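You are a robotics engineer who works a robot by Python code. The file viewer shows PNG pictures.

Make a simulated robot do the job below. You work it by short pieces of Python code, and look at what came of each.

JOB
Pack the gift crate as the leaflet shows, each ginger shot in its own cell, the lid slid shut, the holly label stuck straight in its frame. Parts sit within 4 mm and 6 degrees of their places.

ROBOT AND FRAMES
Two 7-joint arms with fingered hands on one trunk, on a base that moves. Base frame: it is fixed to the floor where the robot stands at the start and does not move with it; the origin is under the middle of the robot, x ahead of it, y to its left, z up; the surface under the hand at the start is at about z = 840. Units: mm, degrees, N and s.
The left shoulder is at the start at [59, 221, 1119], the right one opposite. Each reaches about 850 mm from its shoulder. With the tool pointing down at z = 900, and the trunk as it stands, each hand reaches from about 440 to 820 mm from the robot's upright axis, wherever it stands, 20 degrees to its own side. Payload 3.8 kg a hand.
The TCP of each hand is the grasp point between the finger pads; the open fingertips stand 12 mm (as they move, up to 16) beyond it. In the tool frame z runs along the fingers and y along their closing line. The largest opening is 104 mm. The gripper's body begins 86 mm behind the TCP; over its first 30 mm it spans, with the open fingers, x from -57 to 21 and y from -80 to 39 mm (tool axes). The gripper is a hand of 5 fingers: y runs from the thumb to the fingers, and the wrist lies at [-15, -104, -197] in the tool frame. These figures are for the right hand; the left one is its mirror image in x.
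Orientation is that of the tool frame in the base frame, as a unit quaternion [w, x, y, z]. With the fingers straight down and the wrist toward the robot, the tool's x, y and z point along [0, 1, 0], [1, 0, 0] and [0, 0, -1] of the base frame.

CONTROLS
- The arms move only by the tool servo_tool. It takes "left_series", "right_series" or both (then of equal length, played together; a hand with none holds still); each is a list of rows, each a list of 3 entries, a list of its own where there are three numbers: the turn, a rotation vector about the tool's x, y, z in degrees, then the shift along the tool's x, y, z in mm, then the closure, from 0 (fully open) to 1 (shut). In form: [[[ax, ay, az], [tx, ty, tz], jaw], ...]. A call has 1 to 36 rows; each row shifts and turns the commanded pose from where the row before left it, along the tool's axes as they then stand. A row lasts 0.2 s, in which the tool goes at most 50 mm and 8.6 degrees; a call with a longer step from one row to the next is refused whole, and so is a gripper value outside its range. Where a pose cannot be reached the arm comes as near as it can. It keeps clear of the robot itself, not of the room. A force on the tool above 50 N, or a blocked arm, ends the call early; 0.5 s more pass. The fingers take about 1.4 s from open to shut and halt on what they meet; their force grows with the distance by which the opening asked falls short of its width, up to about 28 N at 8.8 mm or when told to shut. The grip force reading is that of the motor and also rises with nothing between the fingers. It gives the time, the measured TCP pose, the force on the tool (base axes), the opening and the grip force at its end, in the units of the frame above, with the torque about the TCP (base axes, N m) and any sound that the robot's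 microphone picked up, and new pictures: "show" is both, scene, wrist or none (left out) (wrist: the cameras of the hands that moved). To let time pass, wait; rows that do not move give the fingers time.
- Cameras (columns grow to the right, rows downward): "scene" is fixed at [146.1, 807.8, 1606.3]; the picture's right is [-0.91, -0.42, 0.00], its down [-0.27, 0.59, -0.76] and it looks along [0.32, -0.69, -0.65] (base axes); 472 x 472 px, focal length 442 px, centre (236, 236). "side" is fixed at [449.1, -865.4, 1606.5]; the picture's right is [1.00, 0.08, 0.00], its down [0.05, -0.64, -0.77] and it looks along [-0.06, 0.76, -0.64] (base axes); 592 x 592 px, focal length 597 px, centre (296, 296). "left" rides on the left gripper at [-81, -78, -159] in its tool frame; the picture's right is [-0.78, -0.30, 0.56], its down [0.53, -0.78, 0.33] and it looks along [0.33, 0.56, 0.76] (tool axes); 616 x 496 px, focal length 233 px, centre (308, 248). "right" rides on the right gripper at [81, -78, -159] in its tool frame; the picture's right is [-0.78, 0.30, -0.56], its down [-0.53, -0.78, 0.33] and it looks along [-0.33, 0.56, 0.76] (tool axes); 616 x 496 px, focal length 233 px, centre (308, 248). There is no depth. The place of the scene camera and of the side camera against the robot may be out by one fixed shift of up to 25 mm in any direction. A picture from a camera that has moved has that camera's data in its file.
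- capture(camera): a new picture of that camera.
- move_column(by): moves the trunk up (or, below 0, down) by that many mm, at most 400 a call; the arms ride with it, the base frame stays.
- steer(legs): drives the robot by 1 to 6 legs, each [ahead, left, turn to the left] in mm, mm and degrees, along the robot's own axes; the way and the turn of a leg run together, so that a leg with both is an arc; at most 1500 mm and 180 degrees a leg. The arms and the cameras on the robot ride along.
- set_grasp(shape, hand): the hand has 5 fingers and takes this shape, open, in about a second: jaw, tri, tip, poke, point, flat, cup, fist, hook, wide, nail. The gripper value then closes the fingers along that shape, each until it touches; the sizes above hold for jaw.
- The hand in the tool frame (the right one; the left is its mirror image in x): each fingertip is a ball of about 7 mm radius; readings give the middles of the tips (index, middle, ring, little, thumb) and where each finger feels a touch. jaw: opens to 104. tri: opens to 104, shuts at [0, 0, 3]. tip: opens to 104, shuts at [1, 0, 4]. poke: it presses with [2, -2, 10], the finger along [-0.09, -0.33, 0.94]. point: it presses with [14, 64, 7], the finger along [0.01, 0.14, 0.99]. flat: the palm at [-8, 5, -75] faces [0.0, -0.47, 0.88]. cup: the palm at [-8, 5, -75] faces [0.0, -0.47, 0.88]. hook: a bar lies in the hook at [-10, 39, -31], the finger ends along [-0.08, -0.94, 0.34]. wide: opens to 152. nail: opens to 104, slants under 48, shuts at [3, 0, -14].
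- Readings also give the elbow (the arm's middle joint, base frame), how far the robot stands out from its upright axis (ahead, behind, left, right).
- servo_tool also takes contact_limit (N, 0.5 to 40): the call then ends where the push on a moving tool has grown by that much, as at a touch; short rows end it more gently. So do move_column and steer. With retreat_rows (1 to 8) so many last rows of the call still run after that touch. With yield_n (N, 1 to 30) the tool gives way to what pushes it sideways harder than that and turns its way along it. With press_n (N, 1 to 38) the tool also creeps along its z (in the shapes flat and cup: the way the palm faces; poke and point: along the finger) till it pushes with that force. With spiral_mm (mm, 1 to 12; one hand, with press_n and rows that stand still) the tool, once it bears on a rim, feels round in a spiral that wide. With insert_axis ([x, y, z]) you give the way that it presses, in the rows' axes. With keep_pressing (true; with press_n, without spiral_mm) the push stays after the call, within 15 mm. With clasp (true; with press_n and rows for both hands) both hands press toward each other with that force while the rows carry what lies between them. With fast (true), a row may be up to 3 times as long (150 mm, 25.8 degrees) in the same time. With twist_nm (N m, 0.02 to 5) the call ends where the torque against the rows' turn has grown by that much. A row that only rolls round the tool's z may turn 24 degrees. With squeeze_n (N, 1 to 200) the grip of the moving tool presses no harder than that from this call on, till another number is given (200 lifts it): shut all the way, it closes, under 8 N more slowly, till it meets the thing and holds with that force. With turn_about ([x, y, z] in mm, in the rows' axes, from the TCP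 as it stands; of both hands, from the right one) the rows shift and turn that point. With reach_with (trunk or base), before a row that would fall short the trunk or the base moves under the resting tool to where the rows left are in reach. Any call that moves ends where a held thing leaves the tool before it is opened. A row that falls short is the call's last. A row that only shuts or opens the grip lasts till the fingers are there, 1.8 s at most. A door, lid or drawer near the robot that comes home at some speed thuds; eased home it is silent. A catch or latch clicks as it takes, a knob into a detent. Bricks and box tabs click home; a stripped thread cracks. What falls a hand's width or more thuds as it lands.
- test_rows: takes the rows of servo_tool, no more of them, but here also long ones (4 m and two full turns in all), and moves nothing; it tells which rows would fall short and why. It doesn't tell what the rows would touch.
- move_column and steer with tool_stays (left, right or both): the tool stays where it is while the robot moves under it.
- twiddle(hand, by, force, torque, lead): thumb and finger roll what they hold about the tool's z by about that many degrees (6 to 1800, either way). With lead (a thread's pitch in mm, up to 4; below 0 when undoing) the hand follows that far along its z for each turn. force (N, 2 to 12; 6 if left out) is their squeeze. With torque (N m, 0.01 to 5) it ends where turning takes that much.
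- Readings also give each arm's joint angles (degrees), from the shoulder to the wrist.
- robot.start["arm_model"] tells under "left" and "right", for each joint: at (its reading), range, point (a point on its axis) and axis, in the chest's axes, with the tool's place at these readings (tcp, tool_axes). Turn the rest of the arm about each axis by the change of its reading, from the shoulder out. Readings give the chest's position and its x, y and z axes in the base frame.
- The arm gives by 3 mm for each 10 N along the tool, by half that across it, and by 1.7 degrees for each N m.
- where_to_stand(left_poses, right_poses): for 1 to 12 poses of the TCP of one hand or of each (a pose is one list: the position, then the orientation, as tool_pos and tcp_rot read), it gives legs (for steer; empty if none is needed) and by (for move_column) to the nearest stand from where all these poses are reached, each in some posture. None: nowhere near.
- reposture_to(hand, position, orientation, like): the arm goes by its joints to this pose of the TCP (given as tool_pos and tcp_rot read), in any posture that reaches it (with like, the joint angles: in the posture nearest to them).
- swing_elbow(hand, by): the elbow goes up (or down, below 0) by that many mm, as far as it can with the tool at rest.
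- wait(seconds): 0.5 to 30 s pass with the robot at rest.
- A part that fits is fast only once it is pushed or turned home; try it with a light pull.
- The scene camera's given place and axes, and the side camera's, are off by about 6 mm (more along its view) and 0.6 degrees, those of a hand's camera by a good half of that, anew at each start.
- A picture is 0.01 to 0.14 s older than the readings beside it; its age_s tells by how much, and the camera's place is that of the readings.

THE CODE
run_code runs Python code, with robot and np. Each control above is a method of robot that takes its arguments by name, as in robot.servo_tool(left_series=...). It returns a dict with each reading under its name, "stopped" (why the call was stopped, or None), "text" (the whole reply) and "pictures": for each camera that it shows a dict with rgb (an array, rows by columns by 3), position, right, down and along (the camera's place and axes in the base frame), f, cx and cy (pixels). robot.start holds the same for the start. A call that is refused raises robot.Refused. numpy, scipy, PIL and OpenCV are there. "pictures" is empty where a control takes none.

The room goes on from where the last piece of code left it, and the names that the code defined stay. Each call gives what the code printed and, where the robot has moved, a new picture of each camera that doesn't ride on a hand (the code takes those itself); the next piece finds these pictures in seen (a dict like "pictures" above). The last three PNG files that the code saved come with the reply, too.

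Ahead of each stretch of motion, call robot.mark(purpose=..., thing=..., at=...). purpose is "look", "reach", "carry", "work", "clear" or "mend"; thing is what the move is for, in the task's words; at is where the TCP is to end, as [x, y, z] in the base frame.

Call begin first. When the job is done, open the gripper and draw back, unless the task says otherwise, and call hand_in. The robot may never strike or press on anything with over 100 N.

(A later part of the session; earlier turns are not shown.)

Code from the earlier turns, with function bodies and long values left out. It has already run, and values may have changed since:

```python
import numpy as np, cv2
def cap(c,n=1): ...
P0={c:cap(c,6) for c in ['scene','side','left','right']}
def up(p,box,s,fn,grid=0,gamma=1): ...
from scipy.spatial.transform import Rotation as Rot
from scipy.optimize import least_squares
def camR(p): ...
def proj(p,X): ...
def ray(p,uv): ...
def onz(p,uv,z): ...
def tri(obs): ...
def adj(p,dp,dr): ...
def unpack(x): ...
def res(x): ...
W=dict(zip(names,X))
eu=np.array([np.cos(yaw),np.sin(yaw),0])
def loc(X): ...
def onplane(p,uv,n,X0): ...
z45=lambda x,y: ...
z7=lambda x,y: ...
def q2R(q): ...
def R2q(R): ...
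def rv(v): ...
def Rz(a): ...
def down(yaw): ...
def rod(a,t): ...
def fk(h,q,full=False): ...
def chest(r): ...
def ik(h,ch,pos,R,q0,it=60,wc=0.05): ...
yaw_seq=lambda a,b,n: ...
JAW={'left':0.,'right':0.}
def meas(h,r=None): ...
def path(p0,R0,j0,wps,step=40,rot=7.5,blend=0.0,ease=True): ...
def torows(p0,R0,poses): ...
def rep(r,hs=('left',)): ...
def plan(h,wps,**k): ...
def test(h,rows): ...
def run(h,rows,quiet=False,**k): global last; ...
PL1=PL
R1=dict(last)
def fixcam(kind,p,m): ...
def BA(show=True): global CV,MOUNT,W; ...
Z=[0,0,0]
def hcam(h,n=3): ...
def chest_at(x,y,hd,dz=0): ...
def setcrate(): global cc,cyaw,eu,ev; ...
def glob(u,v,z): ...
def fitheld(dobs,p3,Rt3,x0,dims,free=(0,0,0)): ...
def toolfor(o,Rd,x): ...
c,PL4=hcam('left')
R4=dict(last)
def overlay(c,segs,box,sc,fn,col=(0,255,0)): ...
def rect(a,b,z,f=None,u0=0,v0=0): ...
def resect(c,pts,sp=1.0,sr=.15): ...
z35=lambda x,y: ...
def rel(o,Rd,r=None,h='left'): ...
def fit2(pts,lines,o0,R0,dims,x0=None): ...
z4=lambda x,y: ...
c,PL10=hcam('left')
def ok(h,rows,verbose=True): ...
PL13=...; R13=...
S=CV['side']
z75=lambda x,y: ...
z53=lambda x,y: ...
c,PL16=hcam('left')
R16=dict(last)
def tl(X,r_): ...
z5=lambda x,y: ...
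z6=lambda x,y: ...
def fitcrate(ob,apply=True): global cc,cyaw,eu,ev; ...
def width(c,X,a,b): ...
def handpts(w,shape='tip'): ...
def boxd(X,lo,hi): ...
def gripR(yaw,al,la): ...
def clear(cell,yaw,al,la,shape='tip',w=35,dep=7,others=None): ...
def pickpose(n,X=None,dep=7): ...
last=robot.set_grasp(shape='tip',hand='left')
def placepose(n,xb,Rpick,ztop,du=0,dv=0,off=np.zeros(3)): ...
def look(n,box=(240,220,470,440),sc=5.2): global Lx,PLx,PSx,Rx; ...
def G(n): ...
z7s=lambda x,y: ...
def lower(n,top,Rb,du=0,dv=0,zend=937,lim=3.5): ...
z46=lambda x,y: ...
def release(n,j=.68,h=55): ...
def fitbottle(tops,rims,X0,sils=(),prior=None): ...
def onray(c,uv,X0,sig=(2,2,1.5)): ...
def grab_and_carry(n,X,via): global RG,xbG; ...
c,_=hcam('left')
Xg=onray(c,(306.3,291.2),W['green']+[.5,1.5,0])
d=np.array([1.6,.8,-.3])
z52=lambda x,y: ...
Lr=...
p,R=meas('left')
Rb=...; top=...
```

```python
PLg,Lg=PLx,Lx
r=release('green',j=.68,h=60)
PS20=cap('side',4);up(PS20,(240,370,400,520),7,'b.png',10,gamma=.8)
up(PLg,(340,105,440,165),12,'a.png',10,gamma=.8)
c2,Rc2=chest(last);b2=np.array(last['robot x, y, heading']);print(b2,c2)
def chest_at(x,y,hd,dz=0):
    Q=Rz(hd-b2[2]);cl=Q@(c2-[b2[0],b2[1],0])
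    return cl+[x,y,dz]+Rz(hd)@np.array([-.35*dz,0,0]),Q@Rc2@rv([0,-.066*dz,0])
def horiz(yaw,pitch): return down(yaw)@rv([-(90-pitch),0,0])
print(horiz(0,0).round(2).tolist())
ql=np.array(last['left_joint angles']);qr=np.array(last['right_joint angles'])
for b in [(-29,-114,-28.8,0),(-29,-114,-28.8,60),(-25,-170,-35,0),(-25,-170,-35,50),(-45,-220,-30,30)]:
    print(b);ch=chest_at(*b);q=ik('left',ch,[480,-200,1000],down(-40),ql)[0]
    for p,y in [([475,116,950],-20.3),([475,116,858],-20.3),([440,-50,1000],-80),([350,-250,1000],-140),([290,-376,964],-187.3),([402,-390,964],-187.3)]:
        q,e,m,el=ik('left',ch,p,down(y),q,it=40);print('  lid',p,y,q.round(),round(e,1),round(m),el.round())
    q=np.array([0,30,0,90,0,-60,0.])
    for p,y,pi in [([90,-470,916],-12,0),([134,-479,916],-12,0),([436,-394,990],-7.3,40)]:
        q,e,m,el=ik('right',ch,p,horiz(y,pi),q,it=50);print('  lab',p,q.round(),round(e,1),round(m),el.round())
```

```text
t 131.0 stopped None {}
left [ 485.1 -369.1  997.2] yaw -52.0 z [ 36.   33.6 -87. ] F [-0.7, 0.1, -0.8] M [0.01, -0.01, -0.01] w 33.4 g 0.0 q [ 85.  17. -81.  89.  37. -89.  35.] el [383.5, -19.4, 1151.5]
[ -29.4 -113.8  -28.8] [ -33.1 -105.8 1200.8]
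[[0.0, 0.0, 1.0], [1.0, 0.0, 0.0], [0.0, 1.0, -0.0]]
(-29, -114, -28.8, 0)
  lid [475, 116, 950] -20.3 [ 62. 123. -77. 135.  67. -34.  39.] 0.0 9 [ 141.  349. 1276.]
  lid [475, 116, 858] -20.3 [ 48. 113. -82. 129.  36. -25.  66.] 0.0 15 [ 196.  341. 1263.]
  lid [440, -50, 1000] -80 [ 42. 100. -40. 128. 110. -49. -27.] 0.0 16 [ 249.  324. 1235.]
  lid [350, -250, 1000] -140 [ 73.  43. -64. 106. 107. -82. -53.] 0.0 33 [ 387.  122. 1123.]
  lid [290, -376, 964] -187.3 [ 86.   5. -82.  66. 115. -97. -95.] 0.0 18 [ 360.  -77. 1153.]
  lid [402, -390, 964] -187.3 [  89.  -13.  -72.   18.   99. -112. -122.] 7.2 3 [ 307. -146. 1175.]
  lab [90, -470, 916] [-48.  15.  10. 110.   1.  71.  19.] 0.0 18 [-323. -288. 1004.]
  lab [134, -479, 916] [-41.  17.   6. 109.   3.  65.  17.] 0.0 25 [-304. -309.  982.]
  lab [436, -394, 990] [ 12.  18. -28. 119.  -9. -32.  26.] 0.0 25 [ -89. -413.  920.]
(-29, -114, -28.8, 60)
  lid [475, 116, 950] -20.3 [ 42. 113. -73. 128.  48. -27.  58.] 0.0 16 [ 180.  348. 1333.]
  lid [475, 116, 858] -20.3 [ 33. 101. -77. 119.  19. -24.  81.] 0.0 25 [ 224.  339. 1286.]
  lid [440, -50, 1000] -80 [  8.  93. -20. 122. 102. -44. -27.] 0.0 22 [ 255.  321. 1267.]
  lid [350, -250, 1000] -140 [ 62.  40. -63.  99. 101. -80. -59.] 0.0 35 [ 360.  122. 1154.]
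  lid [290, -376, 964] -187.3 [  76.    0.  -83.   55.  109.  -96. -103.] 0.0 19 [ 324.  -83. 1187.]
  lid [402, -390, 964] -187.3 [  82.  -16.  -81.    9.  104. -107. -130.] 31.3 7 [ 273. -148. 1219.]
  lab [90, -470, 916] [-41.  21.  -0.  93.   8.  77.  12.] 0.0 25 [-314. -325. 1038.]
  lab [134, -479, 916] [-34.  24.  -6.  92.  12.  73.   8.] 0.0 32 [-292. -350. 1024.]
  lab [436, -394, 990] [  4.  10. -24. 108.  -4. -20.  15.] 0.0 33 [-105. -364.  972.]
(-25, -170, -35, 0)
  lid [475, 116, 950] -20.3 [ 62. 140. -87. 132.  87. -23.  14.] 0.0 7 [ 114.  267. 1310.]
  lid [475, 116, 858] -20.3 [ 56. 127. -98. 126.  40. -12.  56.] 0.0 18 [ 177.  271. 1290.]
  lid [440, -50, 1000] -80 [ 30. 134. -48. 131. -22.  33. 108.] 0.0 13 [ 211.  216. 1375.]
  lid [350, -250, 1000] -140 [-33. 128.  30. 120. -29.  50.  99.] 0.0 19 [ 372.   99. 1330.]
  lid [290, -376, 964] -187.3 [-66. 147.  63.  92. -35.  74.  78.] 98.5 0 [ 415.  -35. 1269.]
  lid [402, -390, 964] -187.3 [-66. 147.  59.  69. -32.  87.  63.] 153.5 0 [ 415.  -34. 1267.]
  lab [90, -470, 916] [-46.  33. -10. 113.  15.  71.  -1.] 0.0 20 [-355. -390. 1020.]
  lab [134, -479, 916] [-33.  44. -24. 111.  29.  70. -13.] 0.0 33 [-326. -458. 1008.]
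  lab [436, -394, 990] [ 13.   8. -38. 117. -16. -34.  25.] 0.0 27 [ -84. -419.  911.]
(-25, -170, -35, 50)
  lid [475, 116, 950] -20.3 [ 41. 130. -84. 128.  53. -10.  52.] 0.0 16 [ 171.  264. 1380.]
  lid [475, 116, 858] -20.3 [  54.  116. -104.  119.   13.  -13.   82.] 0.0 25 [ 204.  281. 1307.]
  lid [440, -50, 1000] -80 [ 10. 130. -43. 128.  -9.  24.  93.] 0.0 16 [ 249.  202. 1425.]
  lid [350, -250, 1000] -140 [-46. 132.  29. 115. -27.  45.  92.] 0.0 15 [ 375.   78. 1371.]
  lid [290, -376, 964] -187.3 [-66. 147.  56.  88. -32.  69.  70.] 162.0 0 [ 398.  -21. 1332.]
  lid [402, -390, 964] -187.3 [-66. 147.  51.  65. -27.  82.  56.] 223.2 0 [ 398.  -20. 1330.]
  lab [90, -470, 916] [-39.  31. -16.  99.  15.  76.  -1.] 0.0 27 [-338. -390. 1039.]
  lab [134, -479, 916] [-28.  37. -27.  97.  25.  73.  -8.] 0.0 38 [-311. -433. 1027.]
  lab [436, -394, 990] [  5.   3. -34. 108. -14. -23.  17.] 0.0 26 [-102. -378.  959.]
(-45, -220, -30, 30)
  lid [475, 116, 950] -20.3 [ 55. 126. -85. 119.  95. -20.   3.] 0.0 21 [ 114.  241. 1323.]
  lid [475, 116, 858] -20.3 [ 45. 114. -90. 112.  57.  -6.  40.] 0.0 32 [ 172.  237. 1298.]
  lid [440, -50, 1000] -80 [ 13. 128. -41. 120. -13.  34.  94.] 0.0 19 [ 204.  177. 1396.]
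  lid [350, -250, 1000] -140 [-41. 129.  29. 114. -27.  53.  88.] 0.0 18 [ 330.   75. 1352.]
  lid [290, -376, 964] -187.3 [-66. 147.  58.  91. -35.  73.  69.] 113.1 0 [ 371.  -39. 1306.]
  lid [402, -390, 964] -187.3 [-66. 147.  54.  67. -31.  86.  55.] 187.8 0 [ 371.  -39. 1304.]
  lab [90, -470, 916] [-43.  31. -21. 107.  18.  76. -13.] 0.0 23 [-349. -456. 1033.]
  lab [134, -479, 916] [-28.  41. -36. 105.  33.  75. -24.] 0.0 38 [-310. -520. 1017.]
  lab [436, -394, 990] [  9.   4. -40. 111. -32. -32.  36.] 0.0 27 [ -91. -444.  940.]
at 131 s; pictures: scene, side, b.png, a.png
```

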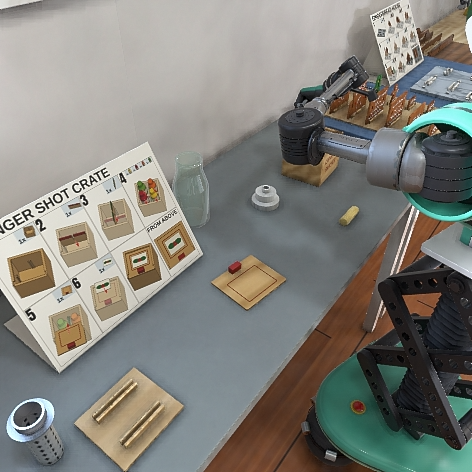

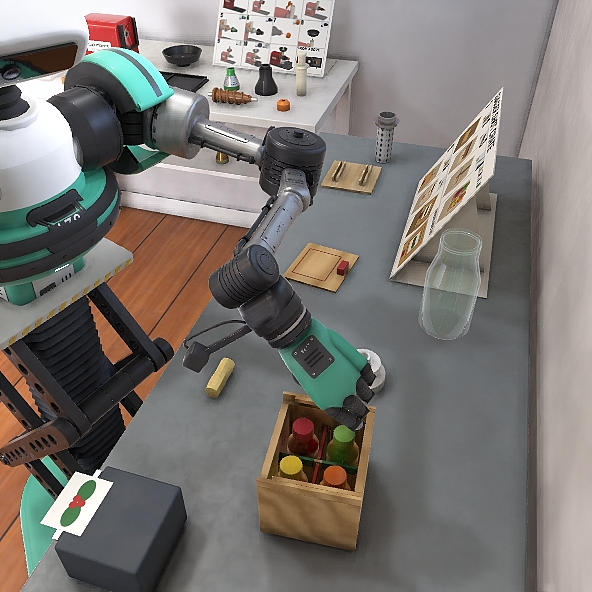

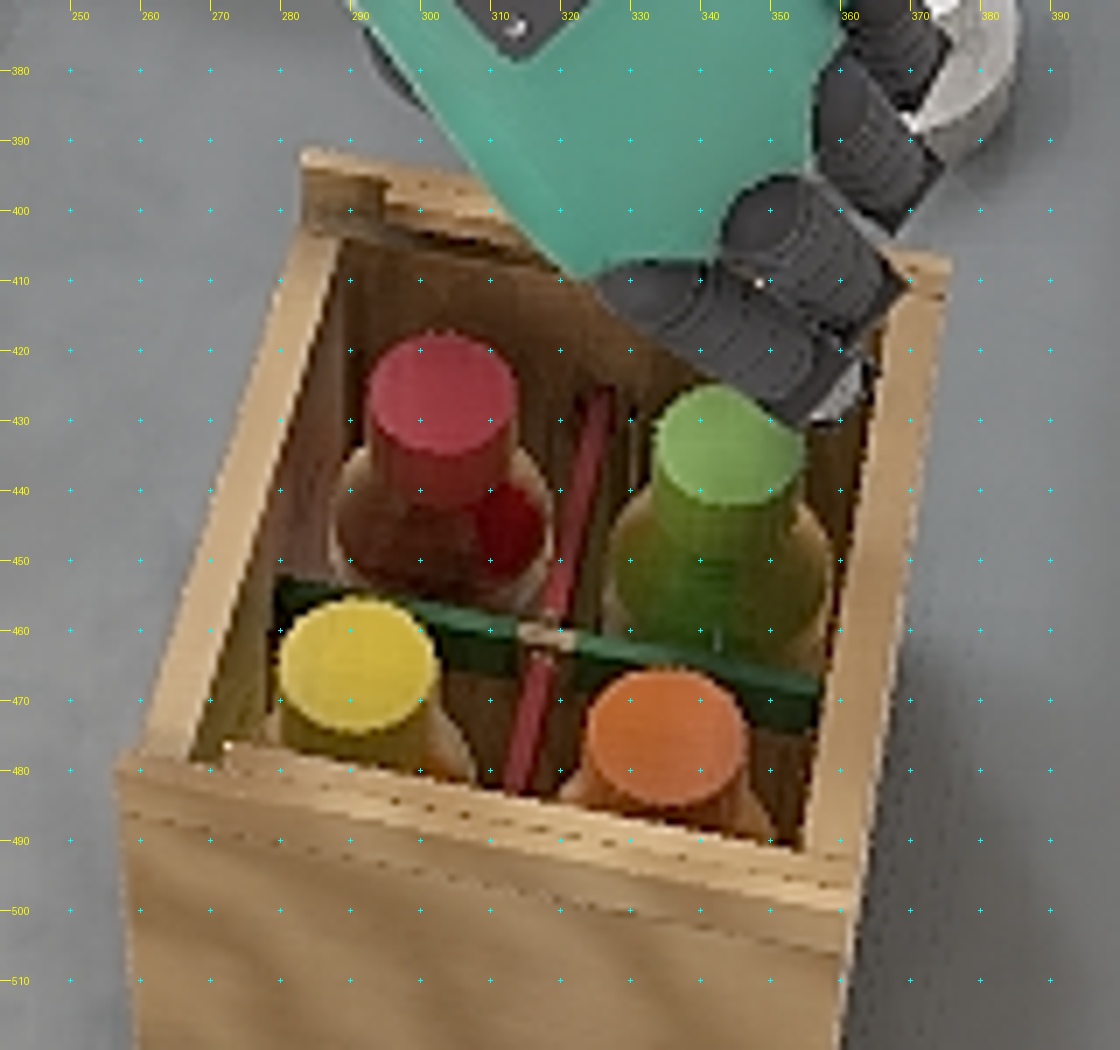

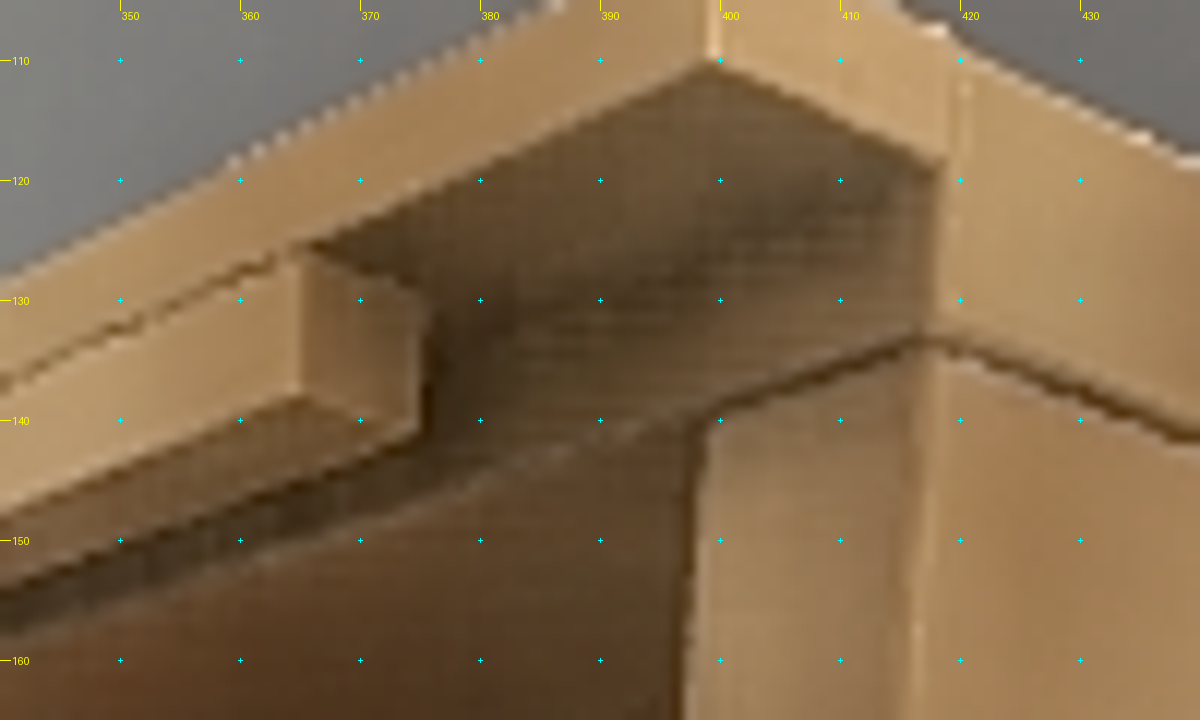

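```python
print('green',loc(onz(S,(344.2,433.4),943.6)))
z42=lambda x,y:(220+x/4.2,120+y/4.2)
Lgr=resect(Lg,[(G('BR'),z42(217,188)),(G('BRi'),z42(237,224)),(G('lipR'),(365,137.7)),(G('mid'),z42(573,573)),(G('lipL'),z42(537,1131)),(glob(53,0,917.7),z42(408,540)),(glob(0,-61,917.7),z42(595,220))],2,.2)
A=onz(Lgr,(365,137.7),961.7);print('lip top inner',loc(A))
print('lip bottom',loc(onplane(Lgr,(375,141),eu,A)),'lip outer',loc(onz(Lgr,(365,125.3),961.7)))
B=onz(Lgr,(399,110.3),961.7);print('thin wall in',loc(B))
print('ledge outer',loc(onplane(Lgr,(418.5,118.5),eu,B)),'front wall',loc(onplane(Lgr,(417.8,133.3),eu,B)))
print('front wall inner',loc(onz(Lgr,(398.3,139.7),949.5)))
up(PLg,(320,365,430,440),10,'a.png',10,gamma=.8)
up(PL10,(250,330,345,440),10,'b.png',10)
for k in ['lA','lB','lD','fA','fB','fC','fD','knob']: print(k,W[k])
print(np.linalg.norm(W['lA']-W['lB']),np.linalg.norm(W['lA']-W['lD']))
for b in [(-25,-170,-35,0),(-30,-190,-35,0),(-20,-160,-38,0)]:
    print(b);ch=chest_at(*b);q=np.array([86.,5,-82,66,115,-97,-95])
    for p,y in [([350,-250,1000],-140),([290,-376,964],-187.3),([402,-390,964],-187.3),([402,-390,1010],-187.3)]:
        q,e,m,el=ik('left',ch,p,down(y),q,it=40);print('  lid',p,y,q.round(),round(e,1),round(m),el.round())
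```

```text
green [ 28.   33.2 943.6]
resect [-0.98, -0.48, -0.03, 0.48, 0.02, -0.31] [-0.3 -0.6 -0.5  0.7 -0.2  0.4  0.2 -0.9  0.1  0.1  0.1 -0.4  0.6 -0.1]
lip top inner [-46.1 -62.  961.7]
lip bottom [-46.1 -62.  955.1] lip outer [-45.6 -67.6 961.7]
thin wall in [-63.9 -67.3 961.7]
ledge outer [-63.9 -67.6 949. ] front wall [-63.9 -61.7 948.6]
front wall inner [-54.9 -61.4 949.5]
lA [509.5 174.4 845.4]
lB [463.   48.9 845.4]
lD [399.6 214.7 845.4]
fA [471.6 166.7 845.5]
fB [439.9  80.  845.5]
fC [371.5 105.2 845.4]
fD [403.1 191.8 845.4]
knob [475.2 116.2 861.1]
133.86321582438836 117.0492701169047
(-25, -170, -35, 0)
  lid [350, -250, 1000] -140 [ 72.  66. -64. 120. 114. -76. -55.] 0.0 24 [ 390.  128. 1153.]
  lid [290, -376, 964] -187.3 [ 83.  26. -81.  90. 117. -92. -87.] 0.0 23 [ 411.  -76. 1146.]
  lid [402, -390, 964] -187.3 [  88.   21.  -84.   64.  118. -102. -106.] 0.0 13 [ 405. -104. 1164.]
  lid [402, -390, 1010] -187.3 [  93.   21.  -84.   64.  122. -104. -103.] 0.0 11 [ 407. -104. 1188.]
(-30, -190, -35, 0)
  lid [350, -250, 1000] -140 [ 71.  70. -64. 121. 116. -76. -58.] 0.0 23 [ 376.  126. 1159.]
  lid [290, -376, 964] -187.3 [ 83.  30. -81.  94. 117. -92. -87.] 0.0 23 [ 411.  -76. 1147.]
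  lid [402, -390, 964] -187.3 [  88.   25.  -84.   68.  118. -101. -106.] 0.0 14 [ 407. -103. 1165.]
  lid [402, -390, 1010] -187.3 [  93.   25.  -85.   68.  122. -104. -103.] 0.0 11 [ 409. -103. 1189.]
(-20, -160, -38, 0)
  lid [350, -250, 1000] -140 [ 71.  69. -64. 122. 114. -74. -53.] 0.0 22 [ 404.  131. 1157.]
  lid [290, -376, 964] -187.3 [ 83.  28. -80.  92. 116. -91. -85.] 0.0 24 [ 424.  -77. 1144.]
  lid [402, -390, 964] -187.3 [  87.   24.  -83.   67.  118. -101. -103.] 0.0 14 [ 419. -100. 1162.]
  lid [402, -390, 1010] -187.3 [  92.   24.  -83.   67.  122. -103. -101.] 0.0 12 [ 421. -100. 1186.]
at 131 s; pictures: a.png, b.png
```

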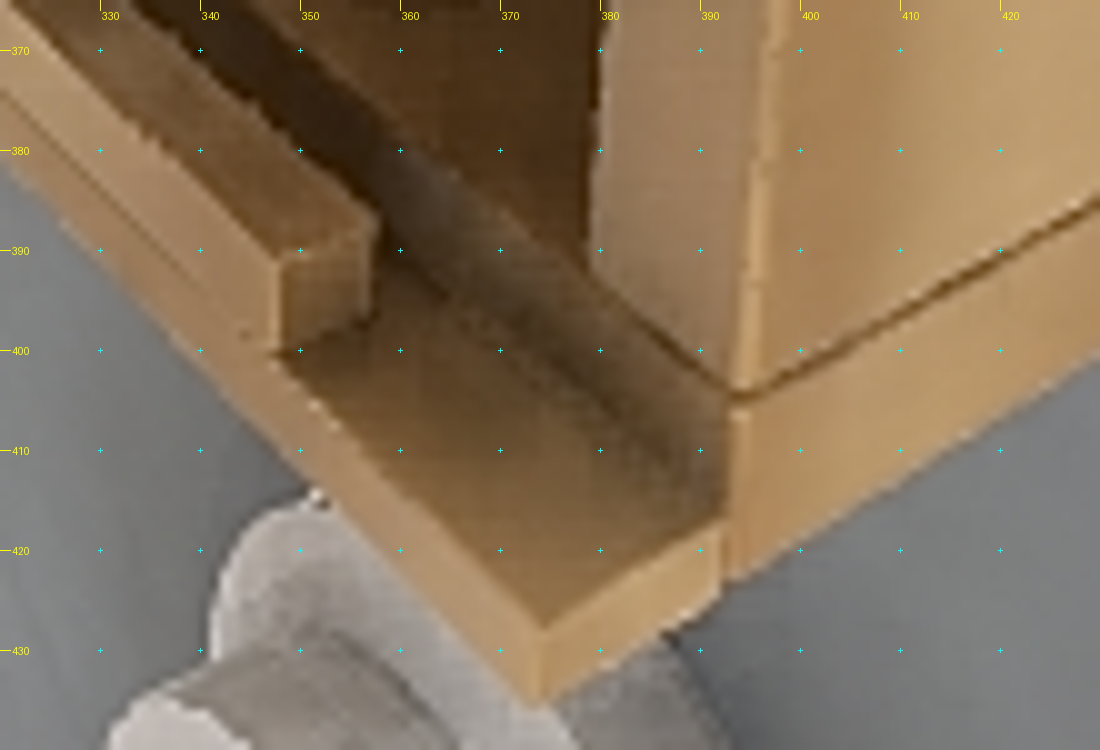

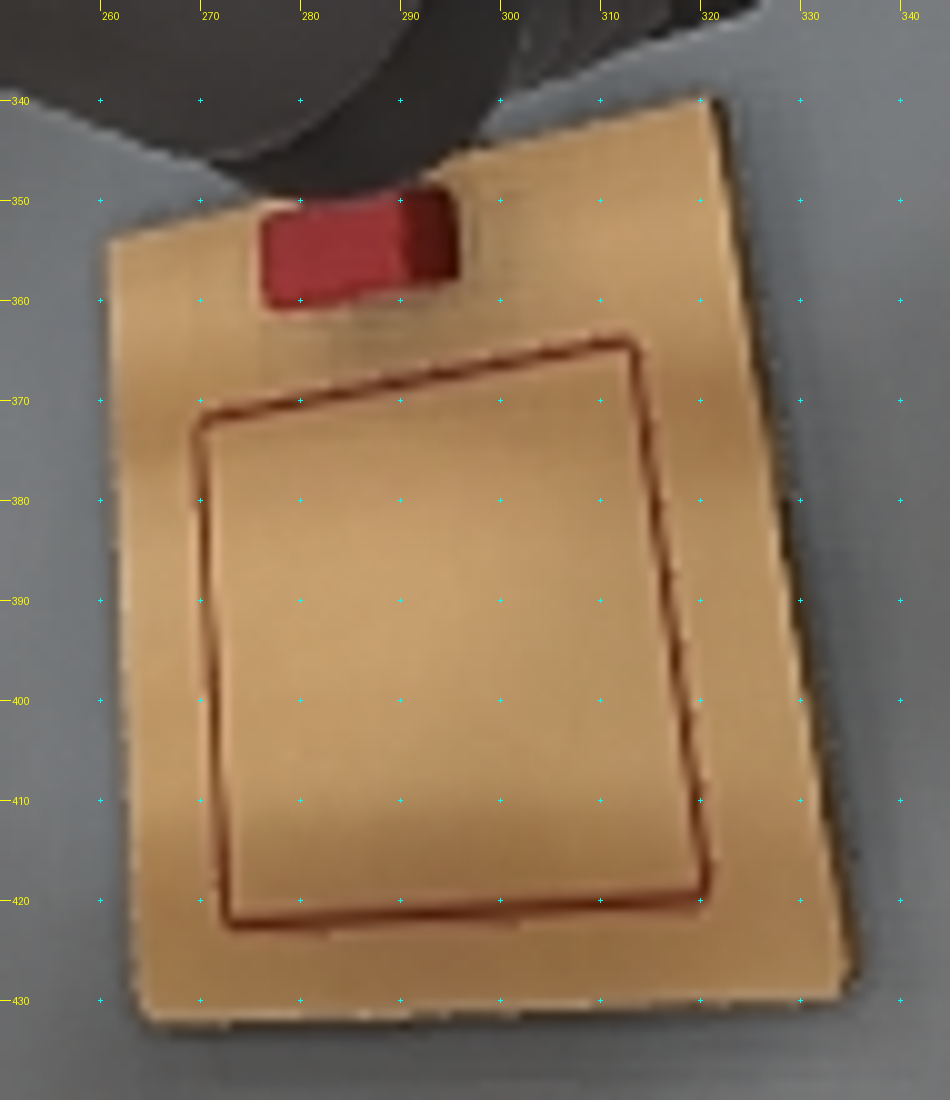

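```python
print('left thin wall',loc(onz(Lgr,(374.2,428),961.7)),loc(onz(Lgr,(347.7,400.3),961.7)))
d=W['lA']-W['lB']+W['fA']-W['fB']+W['fD']-W['fC'];lyaw=np.degrees(np.arctan2(-d[0],d[1]));print(lyaw)
Rg=down(lyaw);g=np.r_[W['knob'][:2],858.3]-Rg@[0,-1,0]
robot.mark(purpose='reach',thing='lid',at=g.tolist())
last=robot.set_grasp(shape='tri',hand='left');JAW['left']=0
rows=plan('left',[([535,-120,990],gripR(-35,0,10),.5),(g+[15,-30,75],Rg,.62),(g+[0,0,35],Rg,.62)],blend=1.2,step=42)
if ok('left',rows):
    r=run('left',rows);print(r['left_fingertips'])
    c,PL21=hcam('left');R21=dict(last);up(c,(230,230,480,496),4.5,'a.png',10)
    for k in ['lA','lB','lD','fA','fB','fC','fD','knob']: print(k,proj(c,W[k]))
```

```text
left thin wall [-64.1  68.  961.7] [-46.3  67.2 961.7]
-20.15713975349239
14 every row is in reach
t 135.2 stopped None {}
left [477.4 114.3 892.2] yaw -20.2 z [   0.2   -0.6 -100. ] F [-1.1, 1.1, 0.4] M [-0.03, 0.03, -0.01] w 38.8 g 0.1 q [ 62. 116. -87. 131.  50. -30.  50.] el [167.7, 351.1, 1256.2]
[[-9.0, 26.8, 4.2], [9.1, 27.1, 4.2], [24.8, -7.8, -55.3], [36.8, -7.7, -61.9], [-0.1, -26.9, 3.0]]
lA [285.2 319.9]
lB [396.  255.2]
lD [320.7 456.6]
fA [308.7 342.6]
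fB [392.9 298.6]
fC [446.9 395. ]
fD [336.  432.9]
knob [331.6 299.1]
at 135 s; pictures: scene, side, a.png
```

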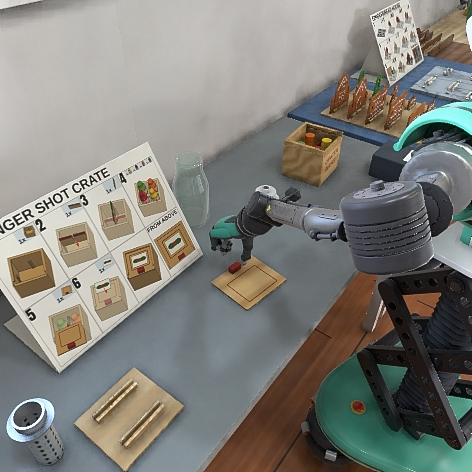

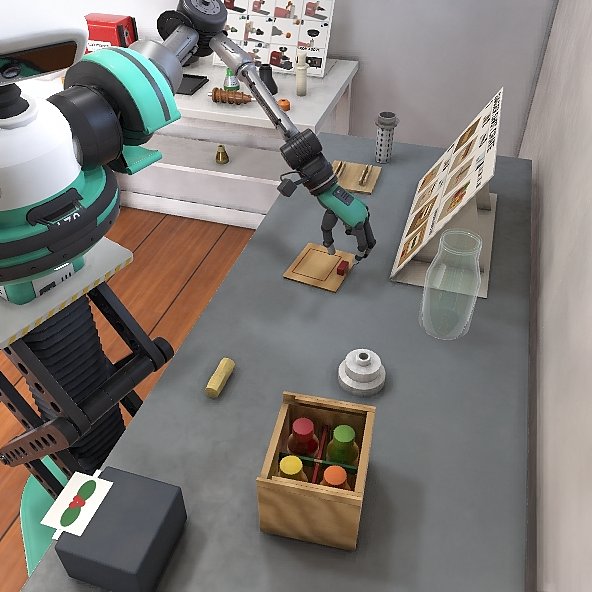

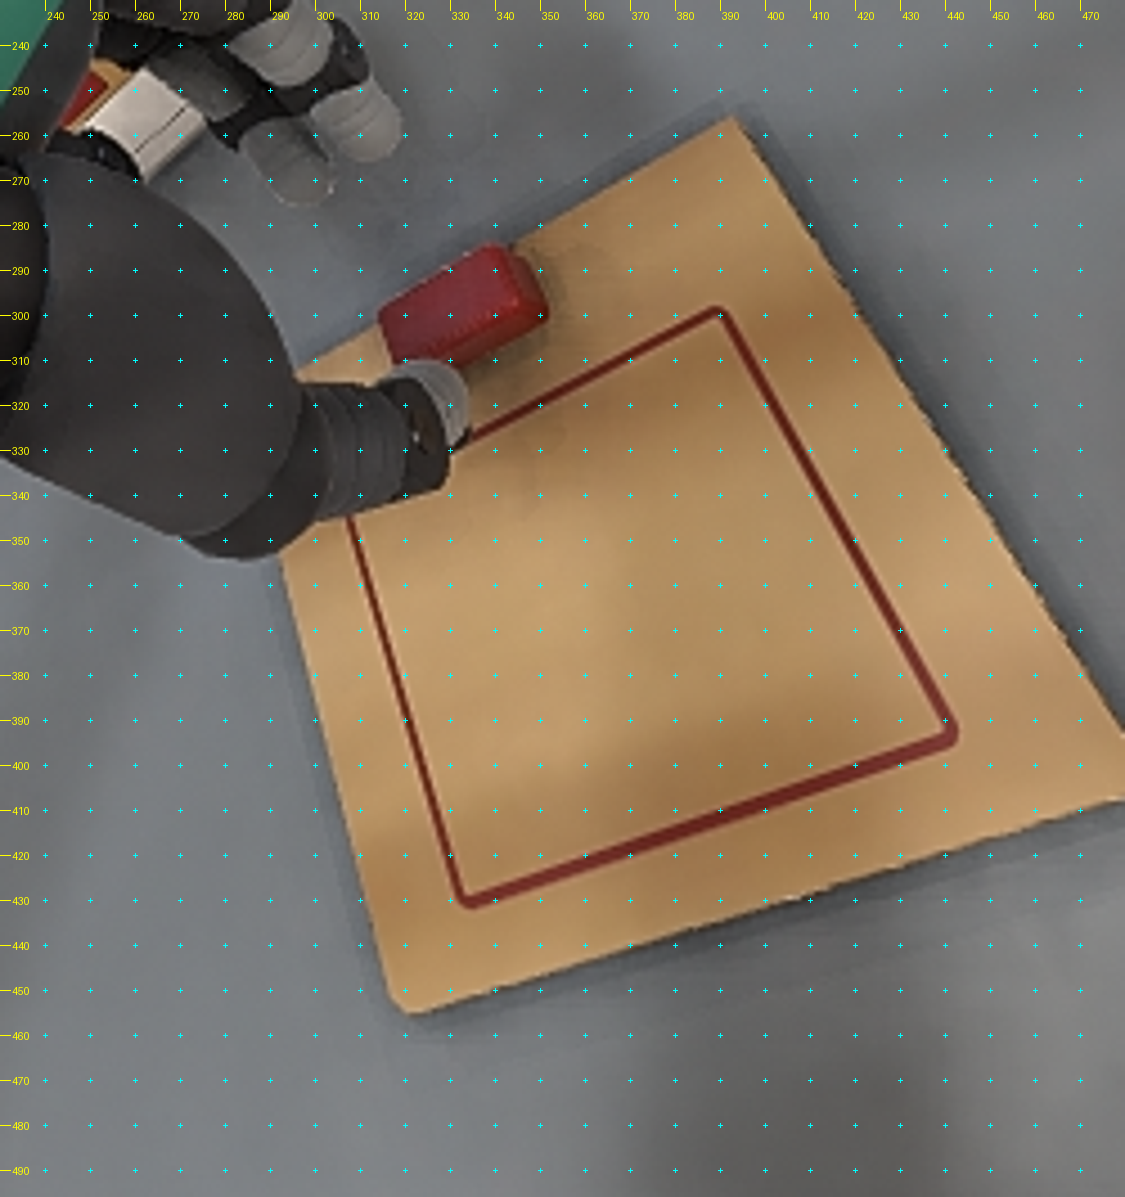

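```python
L21=c
z45b=lambda x,y:(230+x/4.5,230+y/4.5)
up(c,(440,370,520,430),10,'a.png',10)
pts=dict(fB=z45b(719,309),fC=z45b(953,739),fD=z45b(466,905),lB=z45b(732,114),c1=z45b(390,996),c2=z45b(412,1015),sideD=z45b(281,562),sideB=z45b(1120,728),lead=z45b(1120,799),rear=z45b(300,367),fAside=z45b(349,520),fAB=z45b(470,440))
Q={k:onz(L21,v,845.4) for k,v in pts.items()}
d=Q['fD']-Q['fC'];d2=Q['fB']-Q['fC'];print(np.degrees(np.arctan2(-d[0],d[1])),np.degrees(np.arctan2(d2[1],d2[0])),np.linalg.norm(d),np.linalg.norm(d2))
lyaw=(np.degrees(np.arctan2(-d[0],d[1]))+np.degrees(np.arctan2(d2[1],d2[0])))/2
fc=(Q['fB']+Q['fD'])/2;RL=Rz(lyaw+180)
for k in Q: print(k,RL.T@(Q[k]-fc))
for uv in [(379,315),(497,243),(521,295),(400,367)]: print('knob',RL.T@(onz(L21,z45b(*uv),861.1)-fc))
fc0=np.mean([W[k] for k in ['fA','fB','fC','fD']],0);print(fc-fc0)
for k in ['lA','lB','lD','fA','fB','fC','fD','knob']: print(k,Rz(-20.16+180).T@(W[k]-fc0))
```

```text
-20.23036881889942 -20.546418398578634 91.19725534924406 72.74964507155522
fB [-36.5  45.7   0. ]
fC [36.2 45.5  0. ]
fD [ 36.5 -45.7   0. ]
lB [-69.4  66.7   0. ]
c1 [ 45.5 -66.7   0. ]
c2 [ 48.9 -63.1   0. ]
sideD [-31.4 -66.6   0. ]
sideB [41.1 67.   0. ]
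lead [48.5 61.9  0. ]
rear [-69.2 -47.6   0. ]
fAside [-32.8 -46.5   0. ]
fAB [-36.1 -12.7   0. ]
knob [-63.6 -15.3  15.7]
knob [-64.1  15.5  15.7]
knob [-52.1  15.7  15.7]
knob [-51.4 -14.6  15.7]
[ 2.   1.4 -0.1]
lA [-69.3 -66.4  -0.1]
lB [-69.   67.4  -0.1]
lD [ 47.8 -66.4  -0.1]
fA [-36.4 -46.1   0. ]
fB [-36.5  46.2   0. ]
fC [36.4 46.1 -0. ]
fD [ 36.5 -46.1  -0. ]
knob [-57.2  -0.   15.7]
at 135 s; pictures: a.png
```

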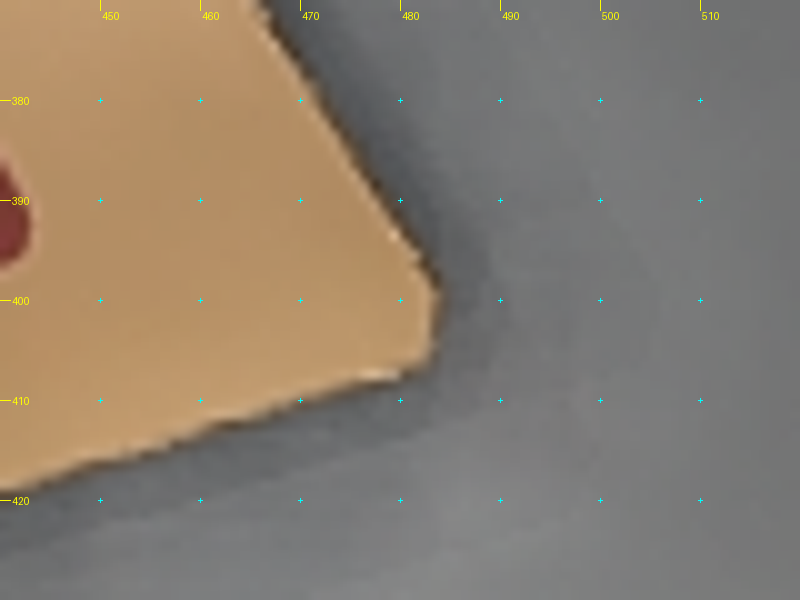

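```python
Rg=down(lyaw);kn=fc+RL@[-57.6,0,0];g=np.r_[kn[:2],858.5]-Rg@[0,-1,0]
r=run('left',plan('left',[(g,Rg,.7)],step=12));p,R=meas('left');print(g,p-g)
d=g-p;d[2]=np.clip(d[2],-1,1.5)
r=run('left',[[Z,(R.T@d*.7).tolist(),.76],[Z,Z,1.0],[Z,Z,1.0]],squeeze_n=20);print(r['left_touch'],r['left_fingertips'])
c,PL22=hcam('left');L22=c;R22=dict(last);up(c,(230,220,500,496),4.3,'a.png',10)
p,R=meas('left');print(R.T@(fc-p))
```

```text
t 136.4 stopped None {}
left [478.3 118.2 858.7] yaw -20.2 z [  -0.6    0.1 -100. ] F [0.2, 0.6, 0.7] M [0.0, -0.02, 0.0] w 32.2 g 0.2 q [ 62. 112. -92. 128.  42. -28.  56.] el [183.0, 347.1, 1244.5]
[478.4 117.  858.5] [-0.1  1.2  0.2]
t 138.5 stopped None {}
left [478.4 118.1 858.5] yaw -20.2 z [  -0.6    0.1 -100. ] F [0.3, 0.1, 0.4] M [0.03, -0.01, -0.01] w 12.8 g 19.8 q [ 62. 112. -92. 128.  42. -28.  56.] el [183.8, 349.5, 1238.4]
[[-9.4, 8.6, 4.0], [8.7, 7.3, 2.3], None, None, [0.4, -8.4, 1.5]] [[-7.8, 11.9, 4.3], [9.3, 11.1, 2.8], [24.9, -7.9, -60.0], [36.6, -7.7, -66.5], [-1.0, -12.7, 2.2]]
[ -0.8 -58.1  13.4]
at 139 s; pictures: scene, side, a.png
```

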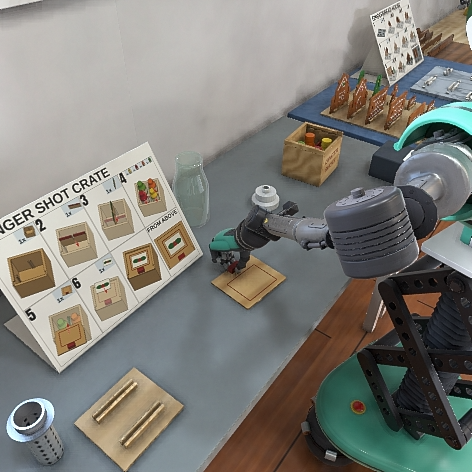

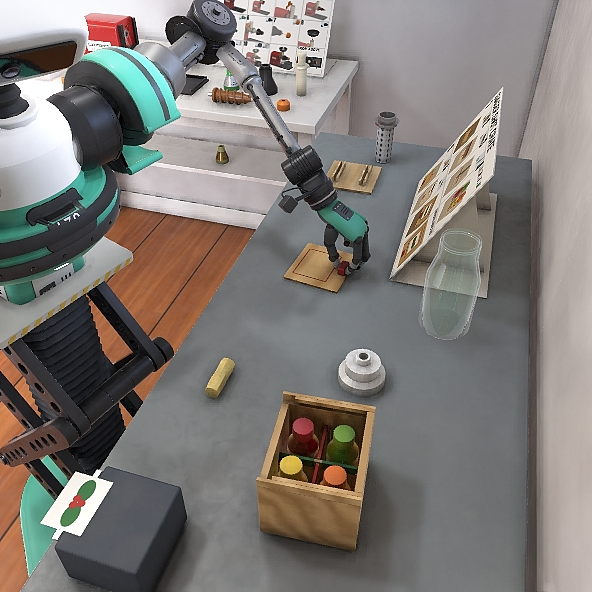

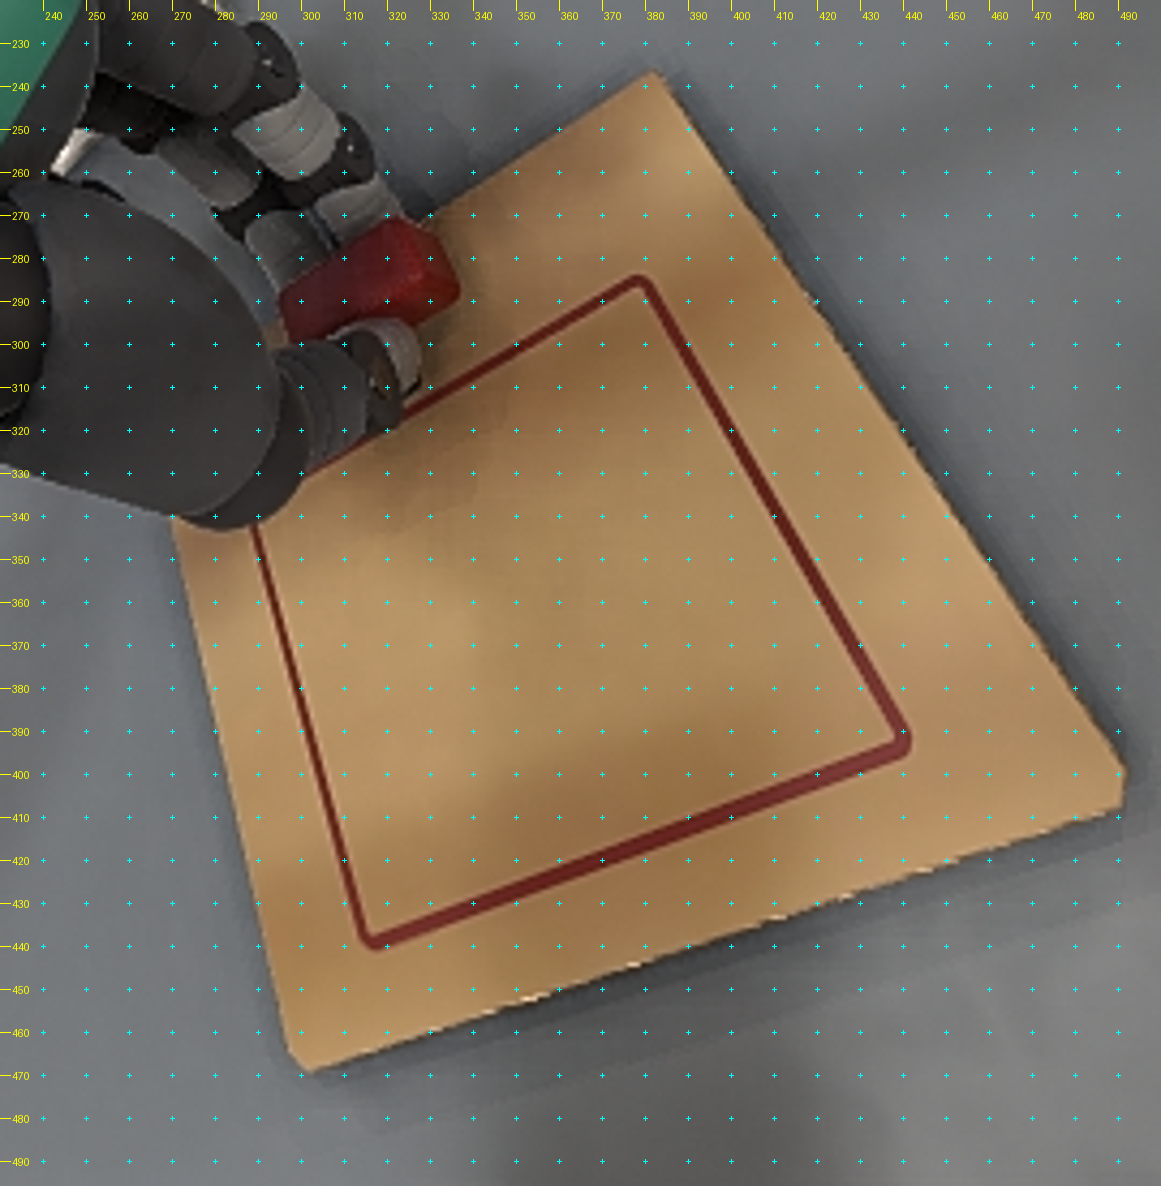

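```python
from scipy.ndimage import map_coordinates,gaussian_filter
def edgeobs(c,A,B,kind,n=14,w=4,t0=.08,t1=.92):
    img=np.asarray(c['rgb'],float);out=[]
    a,b=proj(c,A),proj(c,B);d=(b-a)/np.linalg.norm(b-a);nn=np.array([-d[1],d[0]]);ss=np.arange(-w,w+.01,.25)
    for t in np.linspace(t0,t1,n):
        q=proj(c,A+(B-A)*t)
        if not(w+1<q[0]<img.shape[1]-w-1 and w+1<q[1]<img.shape[0]-w-1): continue
        prof=np.mean([np.stack([map_coordinates(img[...,k],[(q+o*d)[1]+ss*nn[1]-.5,(q+o*d)[0]+ss*nn[0]-.5],order=1) for k in range(3)],1) for o in(-1,0,1)],0)
        if kind=='ridge':
            gch=prof[:,1];wt=np.clip(np.minimum(gch[:3].mean(),gch[-3:].mean())-gch-8,0,None)
            if wt.max()<12: continue
            s0=(wt*ss).sum()/wt.sum()
        else:
            gr=np.linalg.norm(np.gradient(prof,axis=0),axis=1);gr=gaussian_filter(gr,1.5);i=np.argmax(gr)
            if gr[i]<2.5 or i<2 or i>len(ss)-3: continue
            wt=np.clip(gr-gr[i]*.6,0,None)*(abs(ss-ss[i])<1.6);s0=(wt*ss).sum()/wt.sum()
        out.append(q+s0*nn)
    return out
def linedist(c,A,B,uv):
    a,b=proj(c,A),proj(c,B);d=(b-a)/np.linalg.norm(b-a);e=np.array(uv)-a;return d[0]*e[...,1]-d[1]*e[...,0]
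def trackfit(viewsegs,o,Rm,its=(6,4,3.5),show=True):
    for w in its:
        O=[(c,np.array(A,float),np.array(B,float),np.array(edgeobs(c,o+Rm@A,o+Rm@B,k,w=w if k=='ridge' else w*.7))) for c,A,B,k in viewsegs];O=[x for x in O if len(x[3])]
        f=lambda x:np.r_[np.concatenate([linedist(c,o+x[:3]+Rm@rv(x[3:])@A,o+x[:3]+Rm@rv(x[3:])@B,U) for c,A,B,U in O]),x/30]
        s=least_squares(f,np.zeros(6),loss='cauchy',f_scale=.4);o=o+s.x[:3];Rm=Rm@rv(s.x[3:])
    if show: print('n',len(s.fun)-6,'med res %.2f'%np.median(abs(s.fun[:-6])),[round(float(np.median(linedist(c,o+Rm@A,o+Rm@B,U))),1) for c,A,B,U in O])
    return o,Rm
FA,FB=36.4,45.9;LB=66.7;LF=48.6;LR=-69.3
def lidsegs(c,edges=True):
    sg=[(c,(-FA,FB,0),(FA,FB,0),'ridge'),(c,(FA,FB,0),(FA,-FB,0),'ridge'),(c,(-FA+8,-FB,0),(FA,-FB,0),'ridge'),(c,(-FA,FB,0),(-FA,-5,0),'ridge')]
    if edges: sg+=[(c,(LR,LB,0),(45,LB,0),'edge'),(c,(-28,-LB,0),(45,-LB,0),'edge'),(c,(LF,62,0),(LF,-62,0),'edge'),(c,(LR,LB,0),(LR,22,0),'edge')]
    return sg
def eul(Rm,yaw0): return np.degrees(Rot.from_matrix(Rz(yaw0).T@Rm).as_rotvec())
o_,R_=trackfit(lidsegs(L22),fc,RL);print(o_,eul(R_,lyaw+180),fc)
o2,R2_=trackfit(lidsegs(L21),fc,RL);print(o2,eul(R2_,lyaw+180))
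p,R=meas('left');lid_t=(R.T@(o_-p),R.T@R_)
robot.mark(purpose='carry',thing='lid',at=[290,-376,970])
rows=plan('left',[(p+[0,0,45],R,1),([490,70,960],down(-38),1),([465,-70,1000],down(-85),1),([430,-170,1005],down(-120),1)],blend=1.0,step=30,rot=6.5)
if ok('left',rows):
    r=run('left',rows);print(r['left_touch'],r['left_fingertips'])
    c,PL23=hcam('left');up(c,(230,220,500,496),4.3,'a.png',10)
    p,R=meas('left');o_,R_=trackfit(lidsegs(c),p+R@lid_t[0],R@lid_t[1],its=(10,8,6,4,3.5));print(R.T@(o_-p),lid_t[0],eul(R_,60))
```

```text
n 112 med res 0.08 [0.1, 0.1, 0.4, -0.0, -0.1, -0.3, -0.1, -0.0]
[424.3 134.  845.9] [-0.  -1.6  1.3] [423.5 137.4 845.4]
n 112 med res 0.06 [0.0, 0.0, 0.3, -0.0, -0.1, -0.2, 0.0, -0.0]
[423.6 137.1 845.7] [-0.3 -0.8  0.1]
18 every row is in reach
t 142.5 stopped None {}
left [ 428.5 -171.8 1004. ] yaw -120.1 z [   0.5    0.3 -100. ] F [0.9, 0.3, -0.6] M [-0.01, 0.01, -0.02] w 11.6 g 19.3 q [ 72.  62. -61. 108. 109. -76. -50.] el [359.0, 208.4, 1147.4]
[[-8.9, 7.1, 4.1], [7.6, 7.2, 2.8], None, None, [0.7, -9.0, 2.8]] [[-9.5, 11.6, 4.5], [7.7, 12.4, 2.9], [24.5, -5.1, -65.4], [37.4, -5.6, -71.3], [0.3, -14.4, 1.7]]
n 112 med res 0.11 [0.1, 0.1, 0.3, -0.1, -0.7, -0.2, -0.1, -0.0]
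[ -1.4 -60.4  12.8] [ -3.7 -56.1  13. ] [ 0.4 -1.   0.1]
at 143 s; pictures: scene, side, a.png
```

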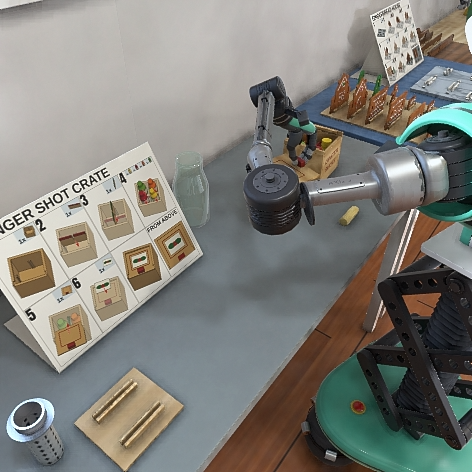

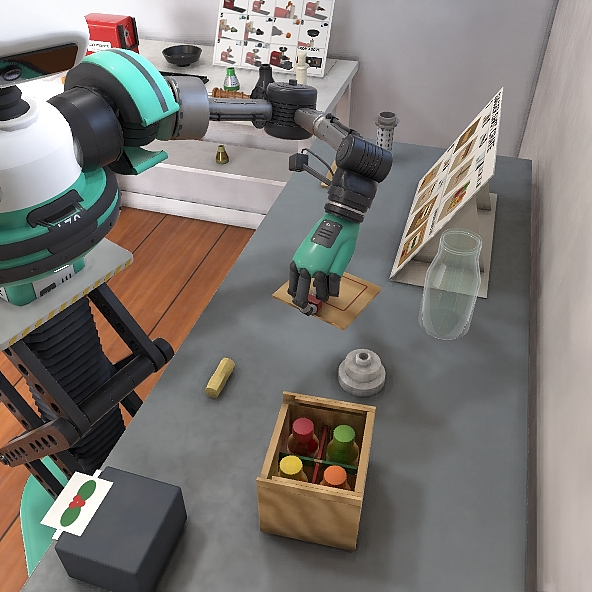

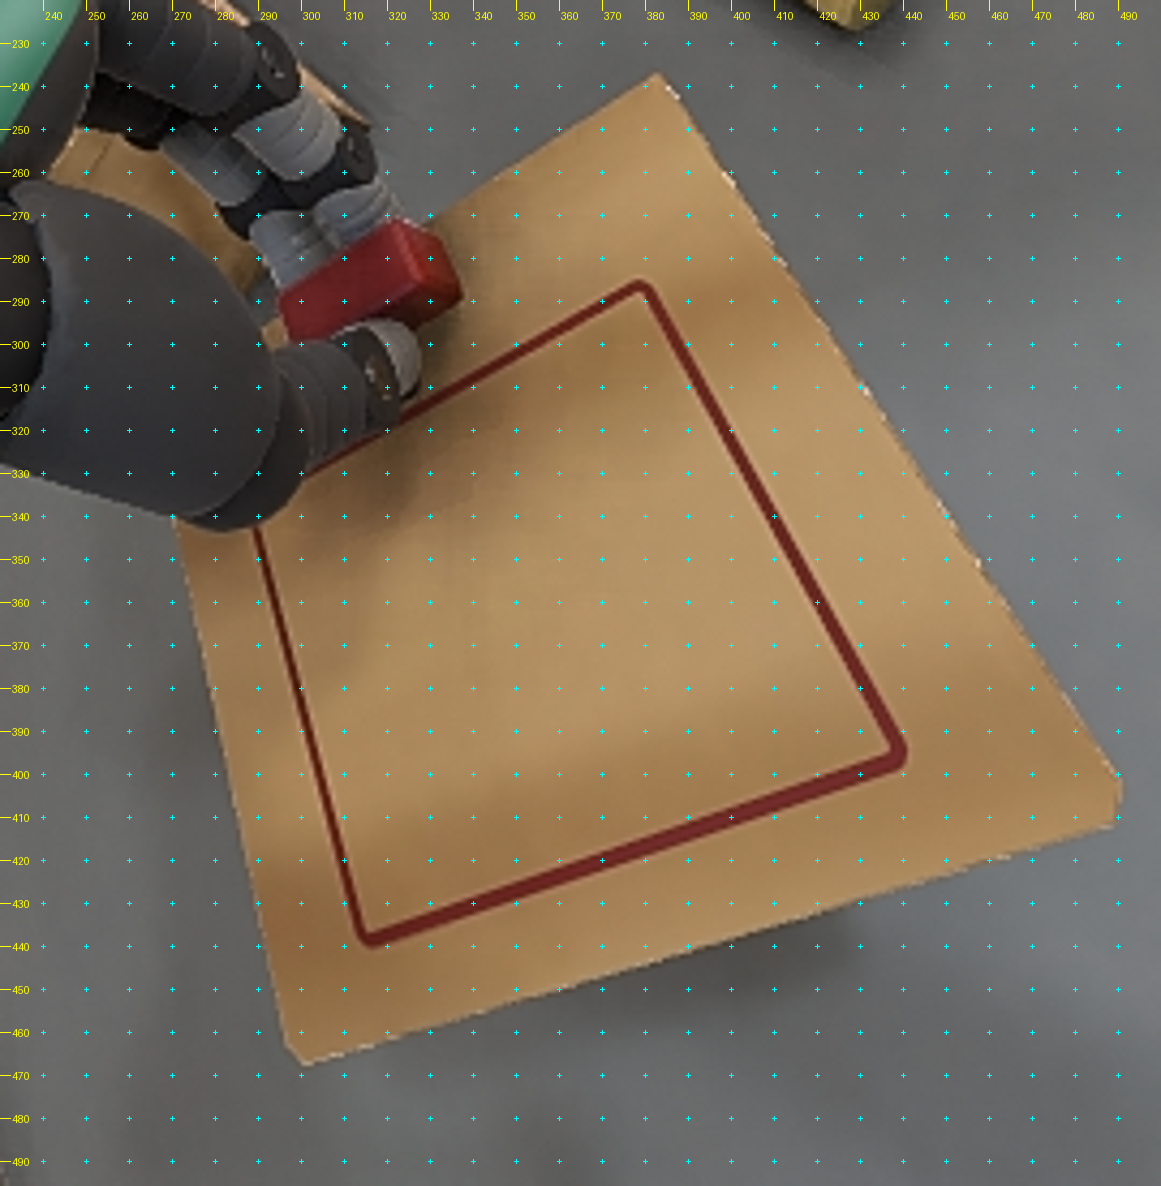

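```python
for nm,P_,R__ in [('22',PL22,R22),('23',PL23,last),('21',PL21,R21),('16',PL16,R16),('13',PL13,R13),('4',PL4,R4),('1',PL1,R1)]:
    p,R=meas('left',R__);print(nm,(P_['position']-p)@R,np.degrees(Rot.from_matrix((R.T@camR(P_))@(meas('left',robot.start)[1].T@camR(P0['left'])).T).as_rotvec()).round(2).tolist())
r=robot.capture(camera='left');print(r.keys());print(r.get('left_tool_pos'),last['left_tool_pos'])
```

```text
22 [ -81.8  -76.9 -157.7] [0.13, 0.04, 0.08]
23 [ -80.   -80.8 -158.5] [0.09, -0.06, 0.03]
21 [ -79.5  -76.7 -159.7] [0.23, -0.15, 0.01]
16 [ -80.9  -79.7 -160.9] [0.11, -0.02, -0.01]
13 [ -79.7  -77.5 -158.6] [0.0, 0.02, -0.02]
4 [ -81.   -77.7 -157. ] [0.05, -0.04, -0.05]
1 [ -80.2  -78.5 -160.3] [0.09, -0.17, 0.03]
dict_keys(['stopped', 'text', 'taken', 'pictures'])
None [428.5, -171.8, 1004.0]
at 143 s; pictures: none, as the robot has not moved
```

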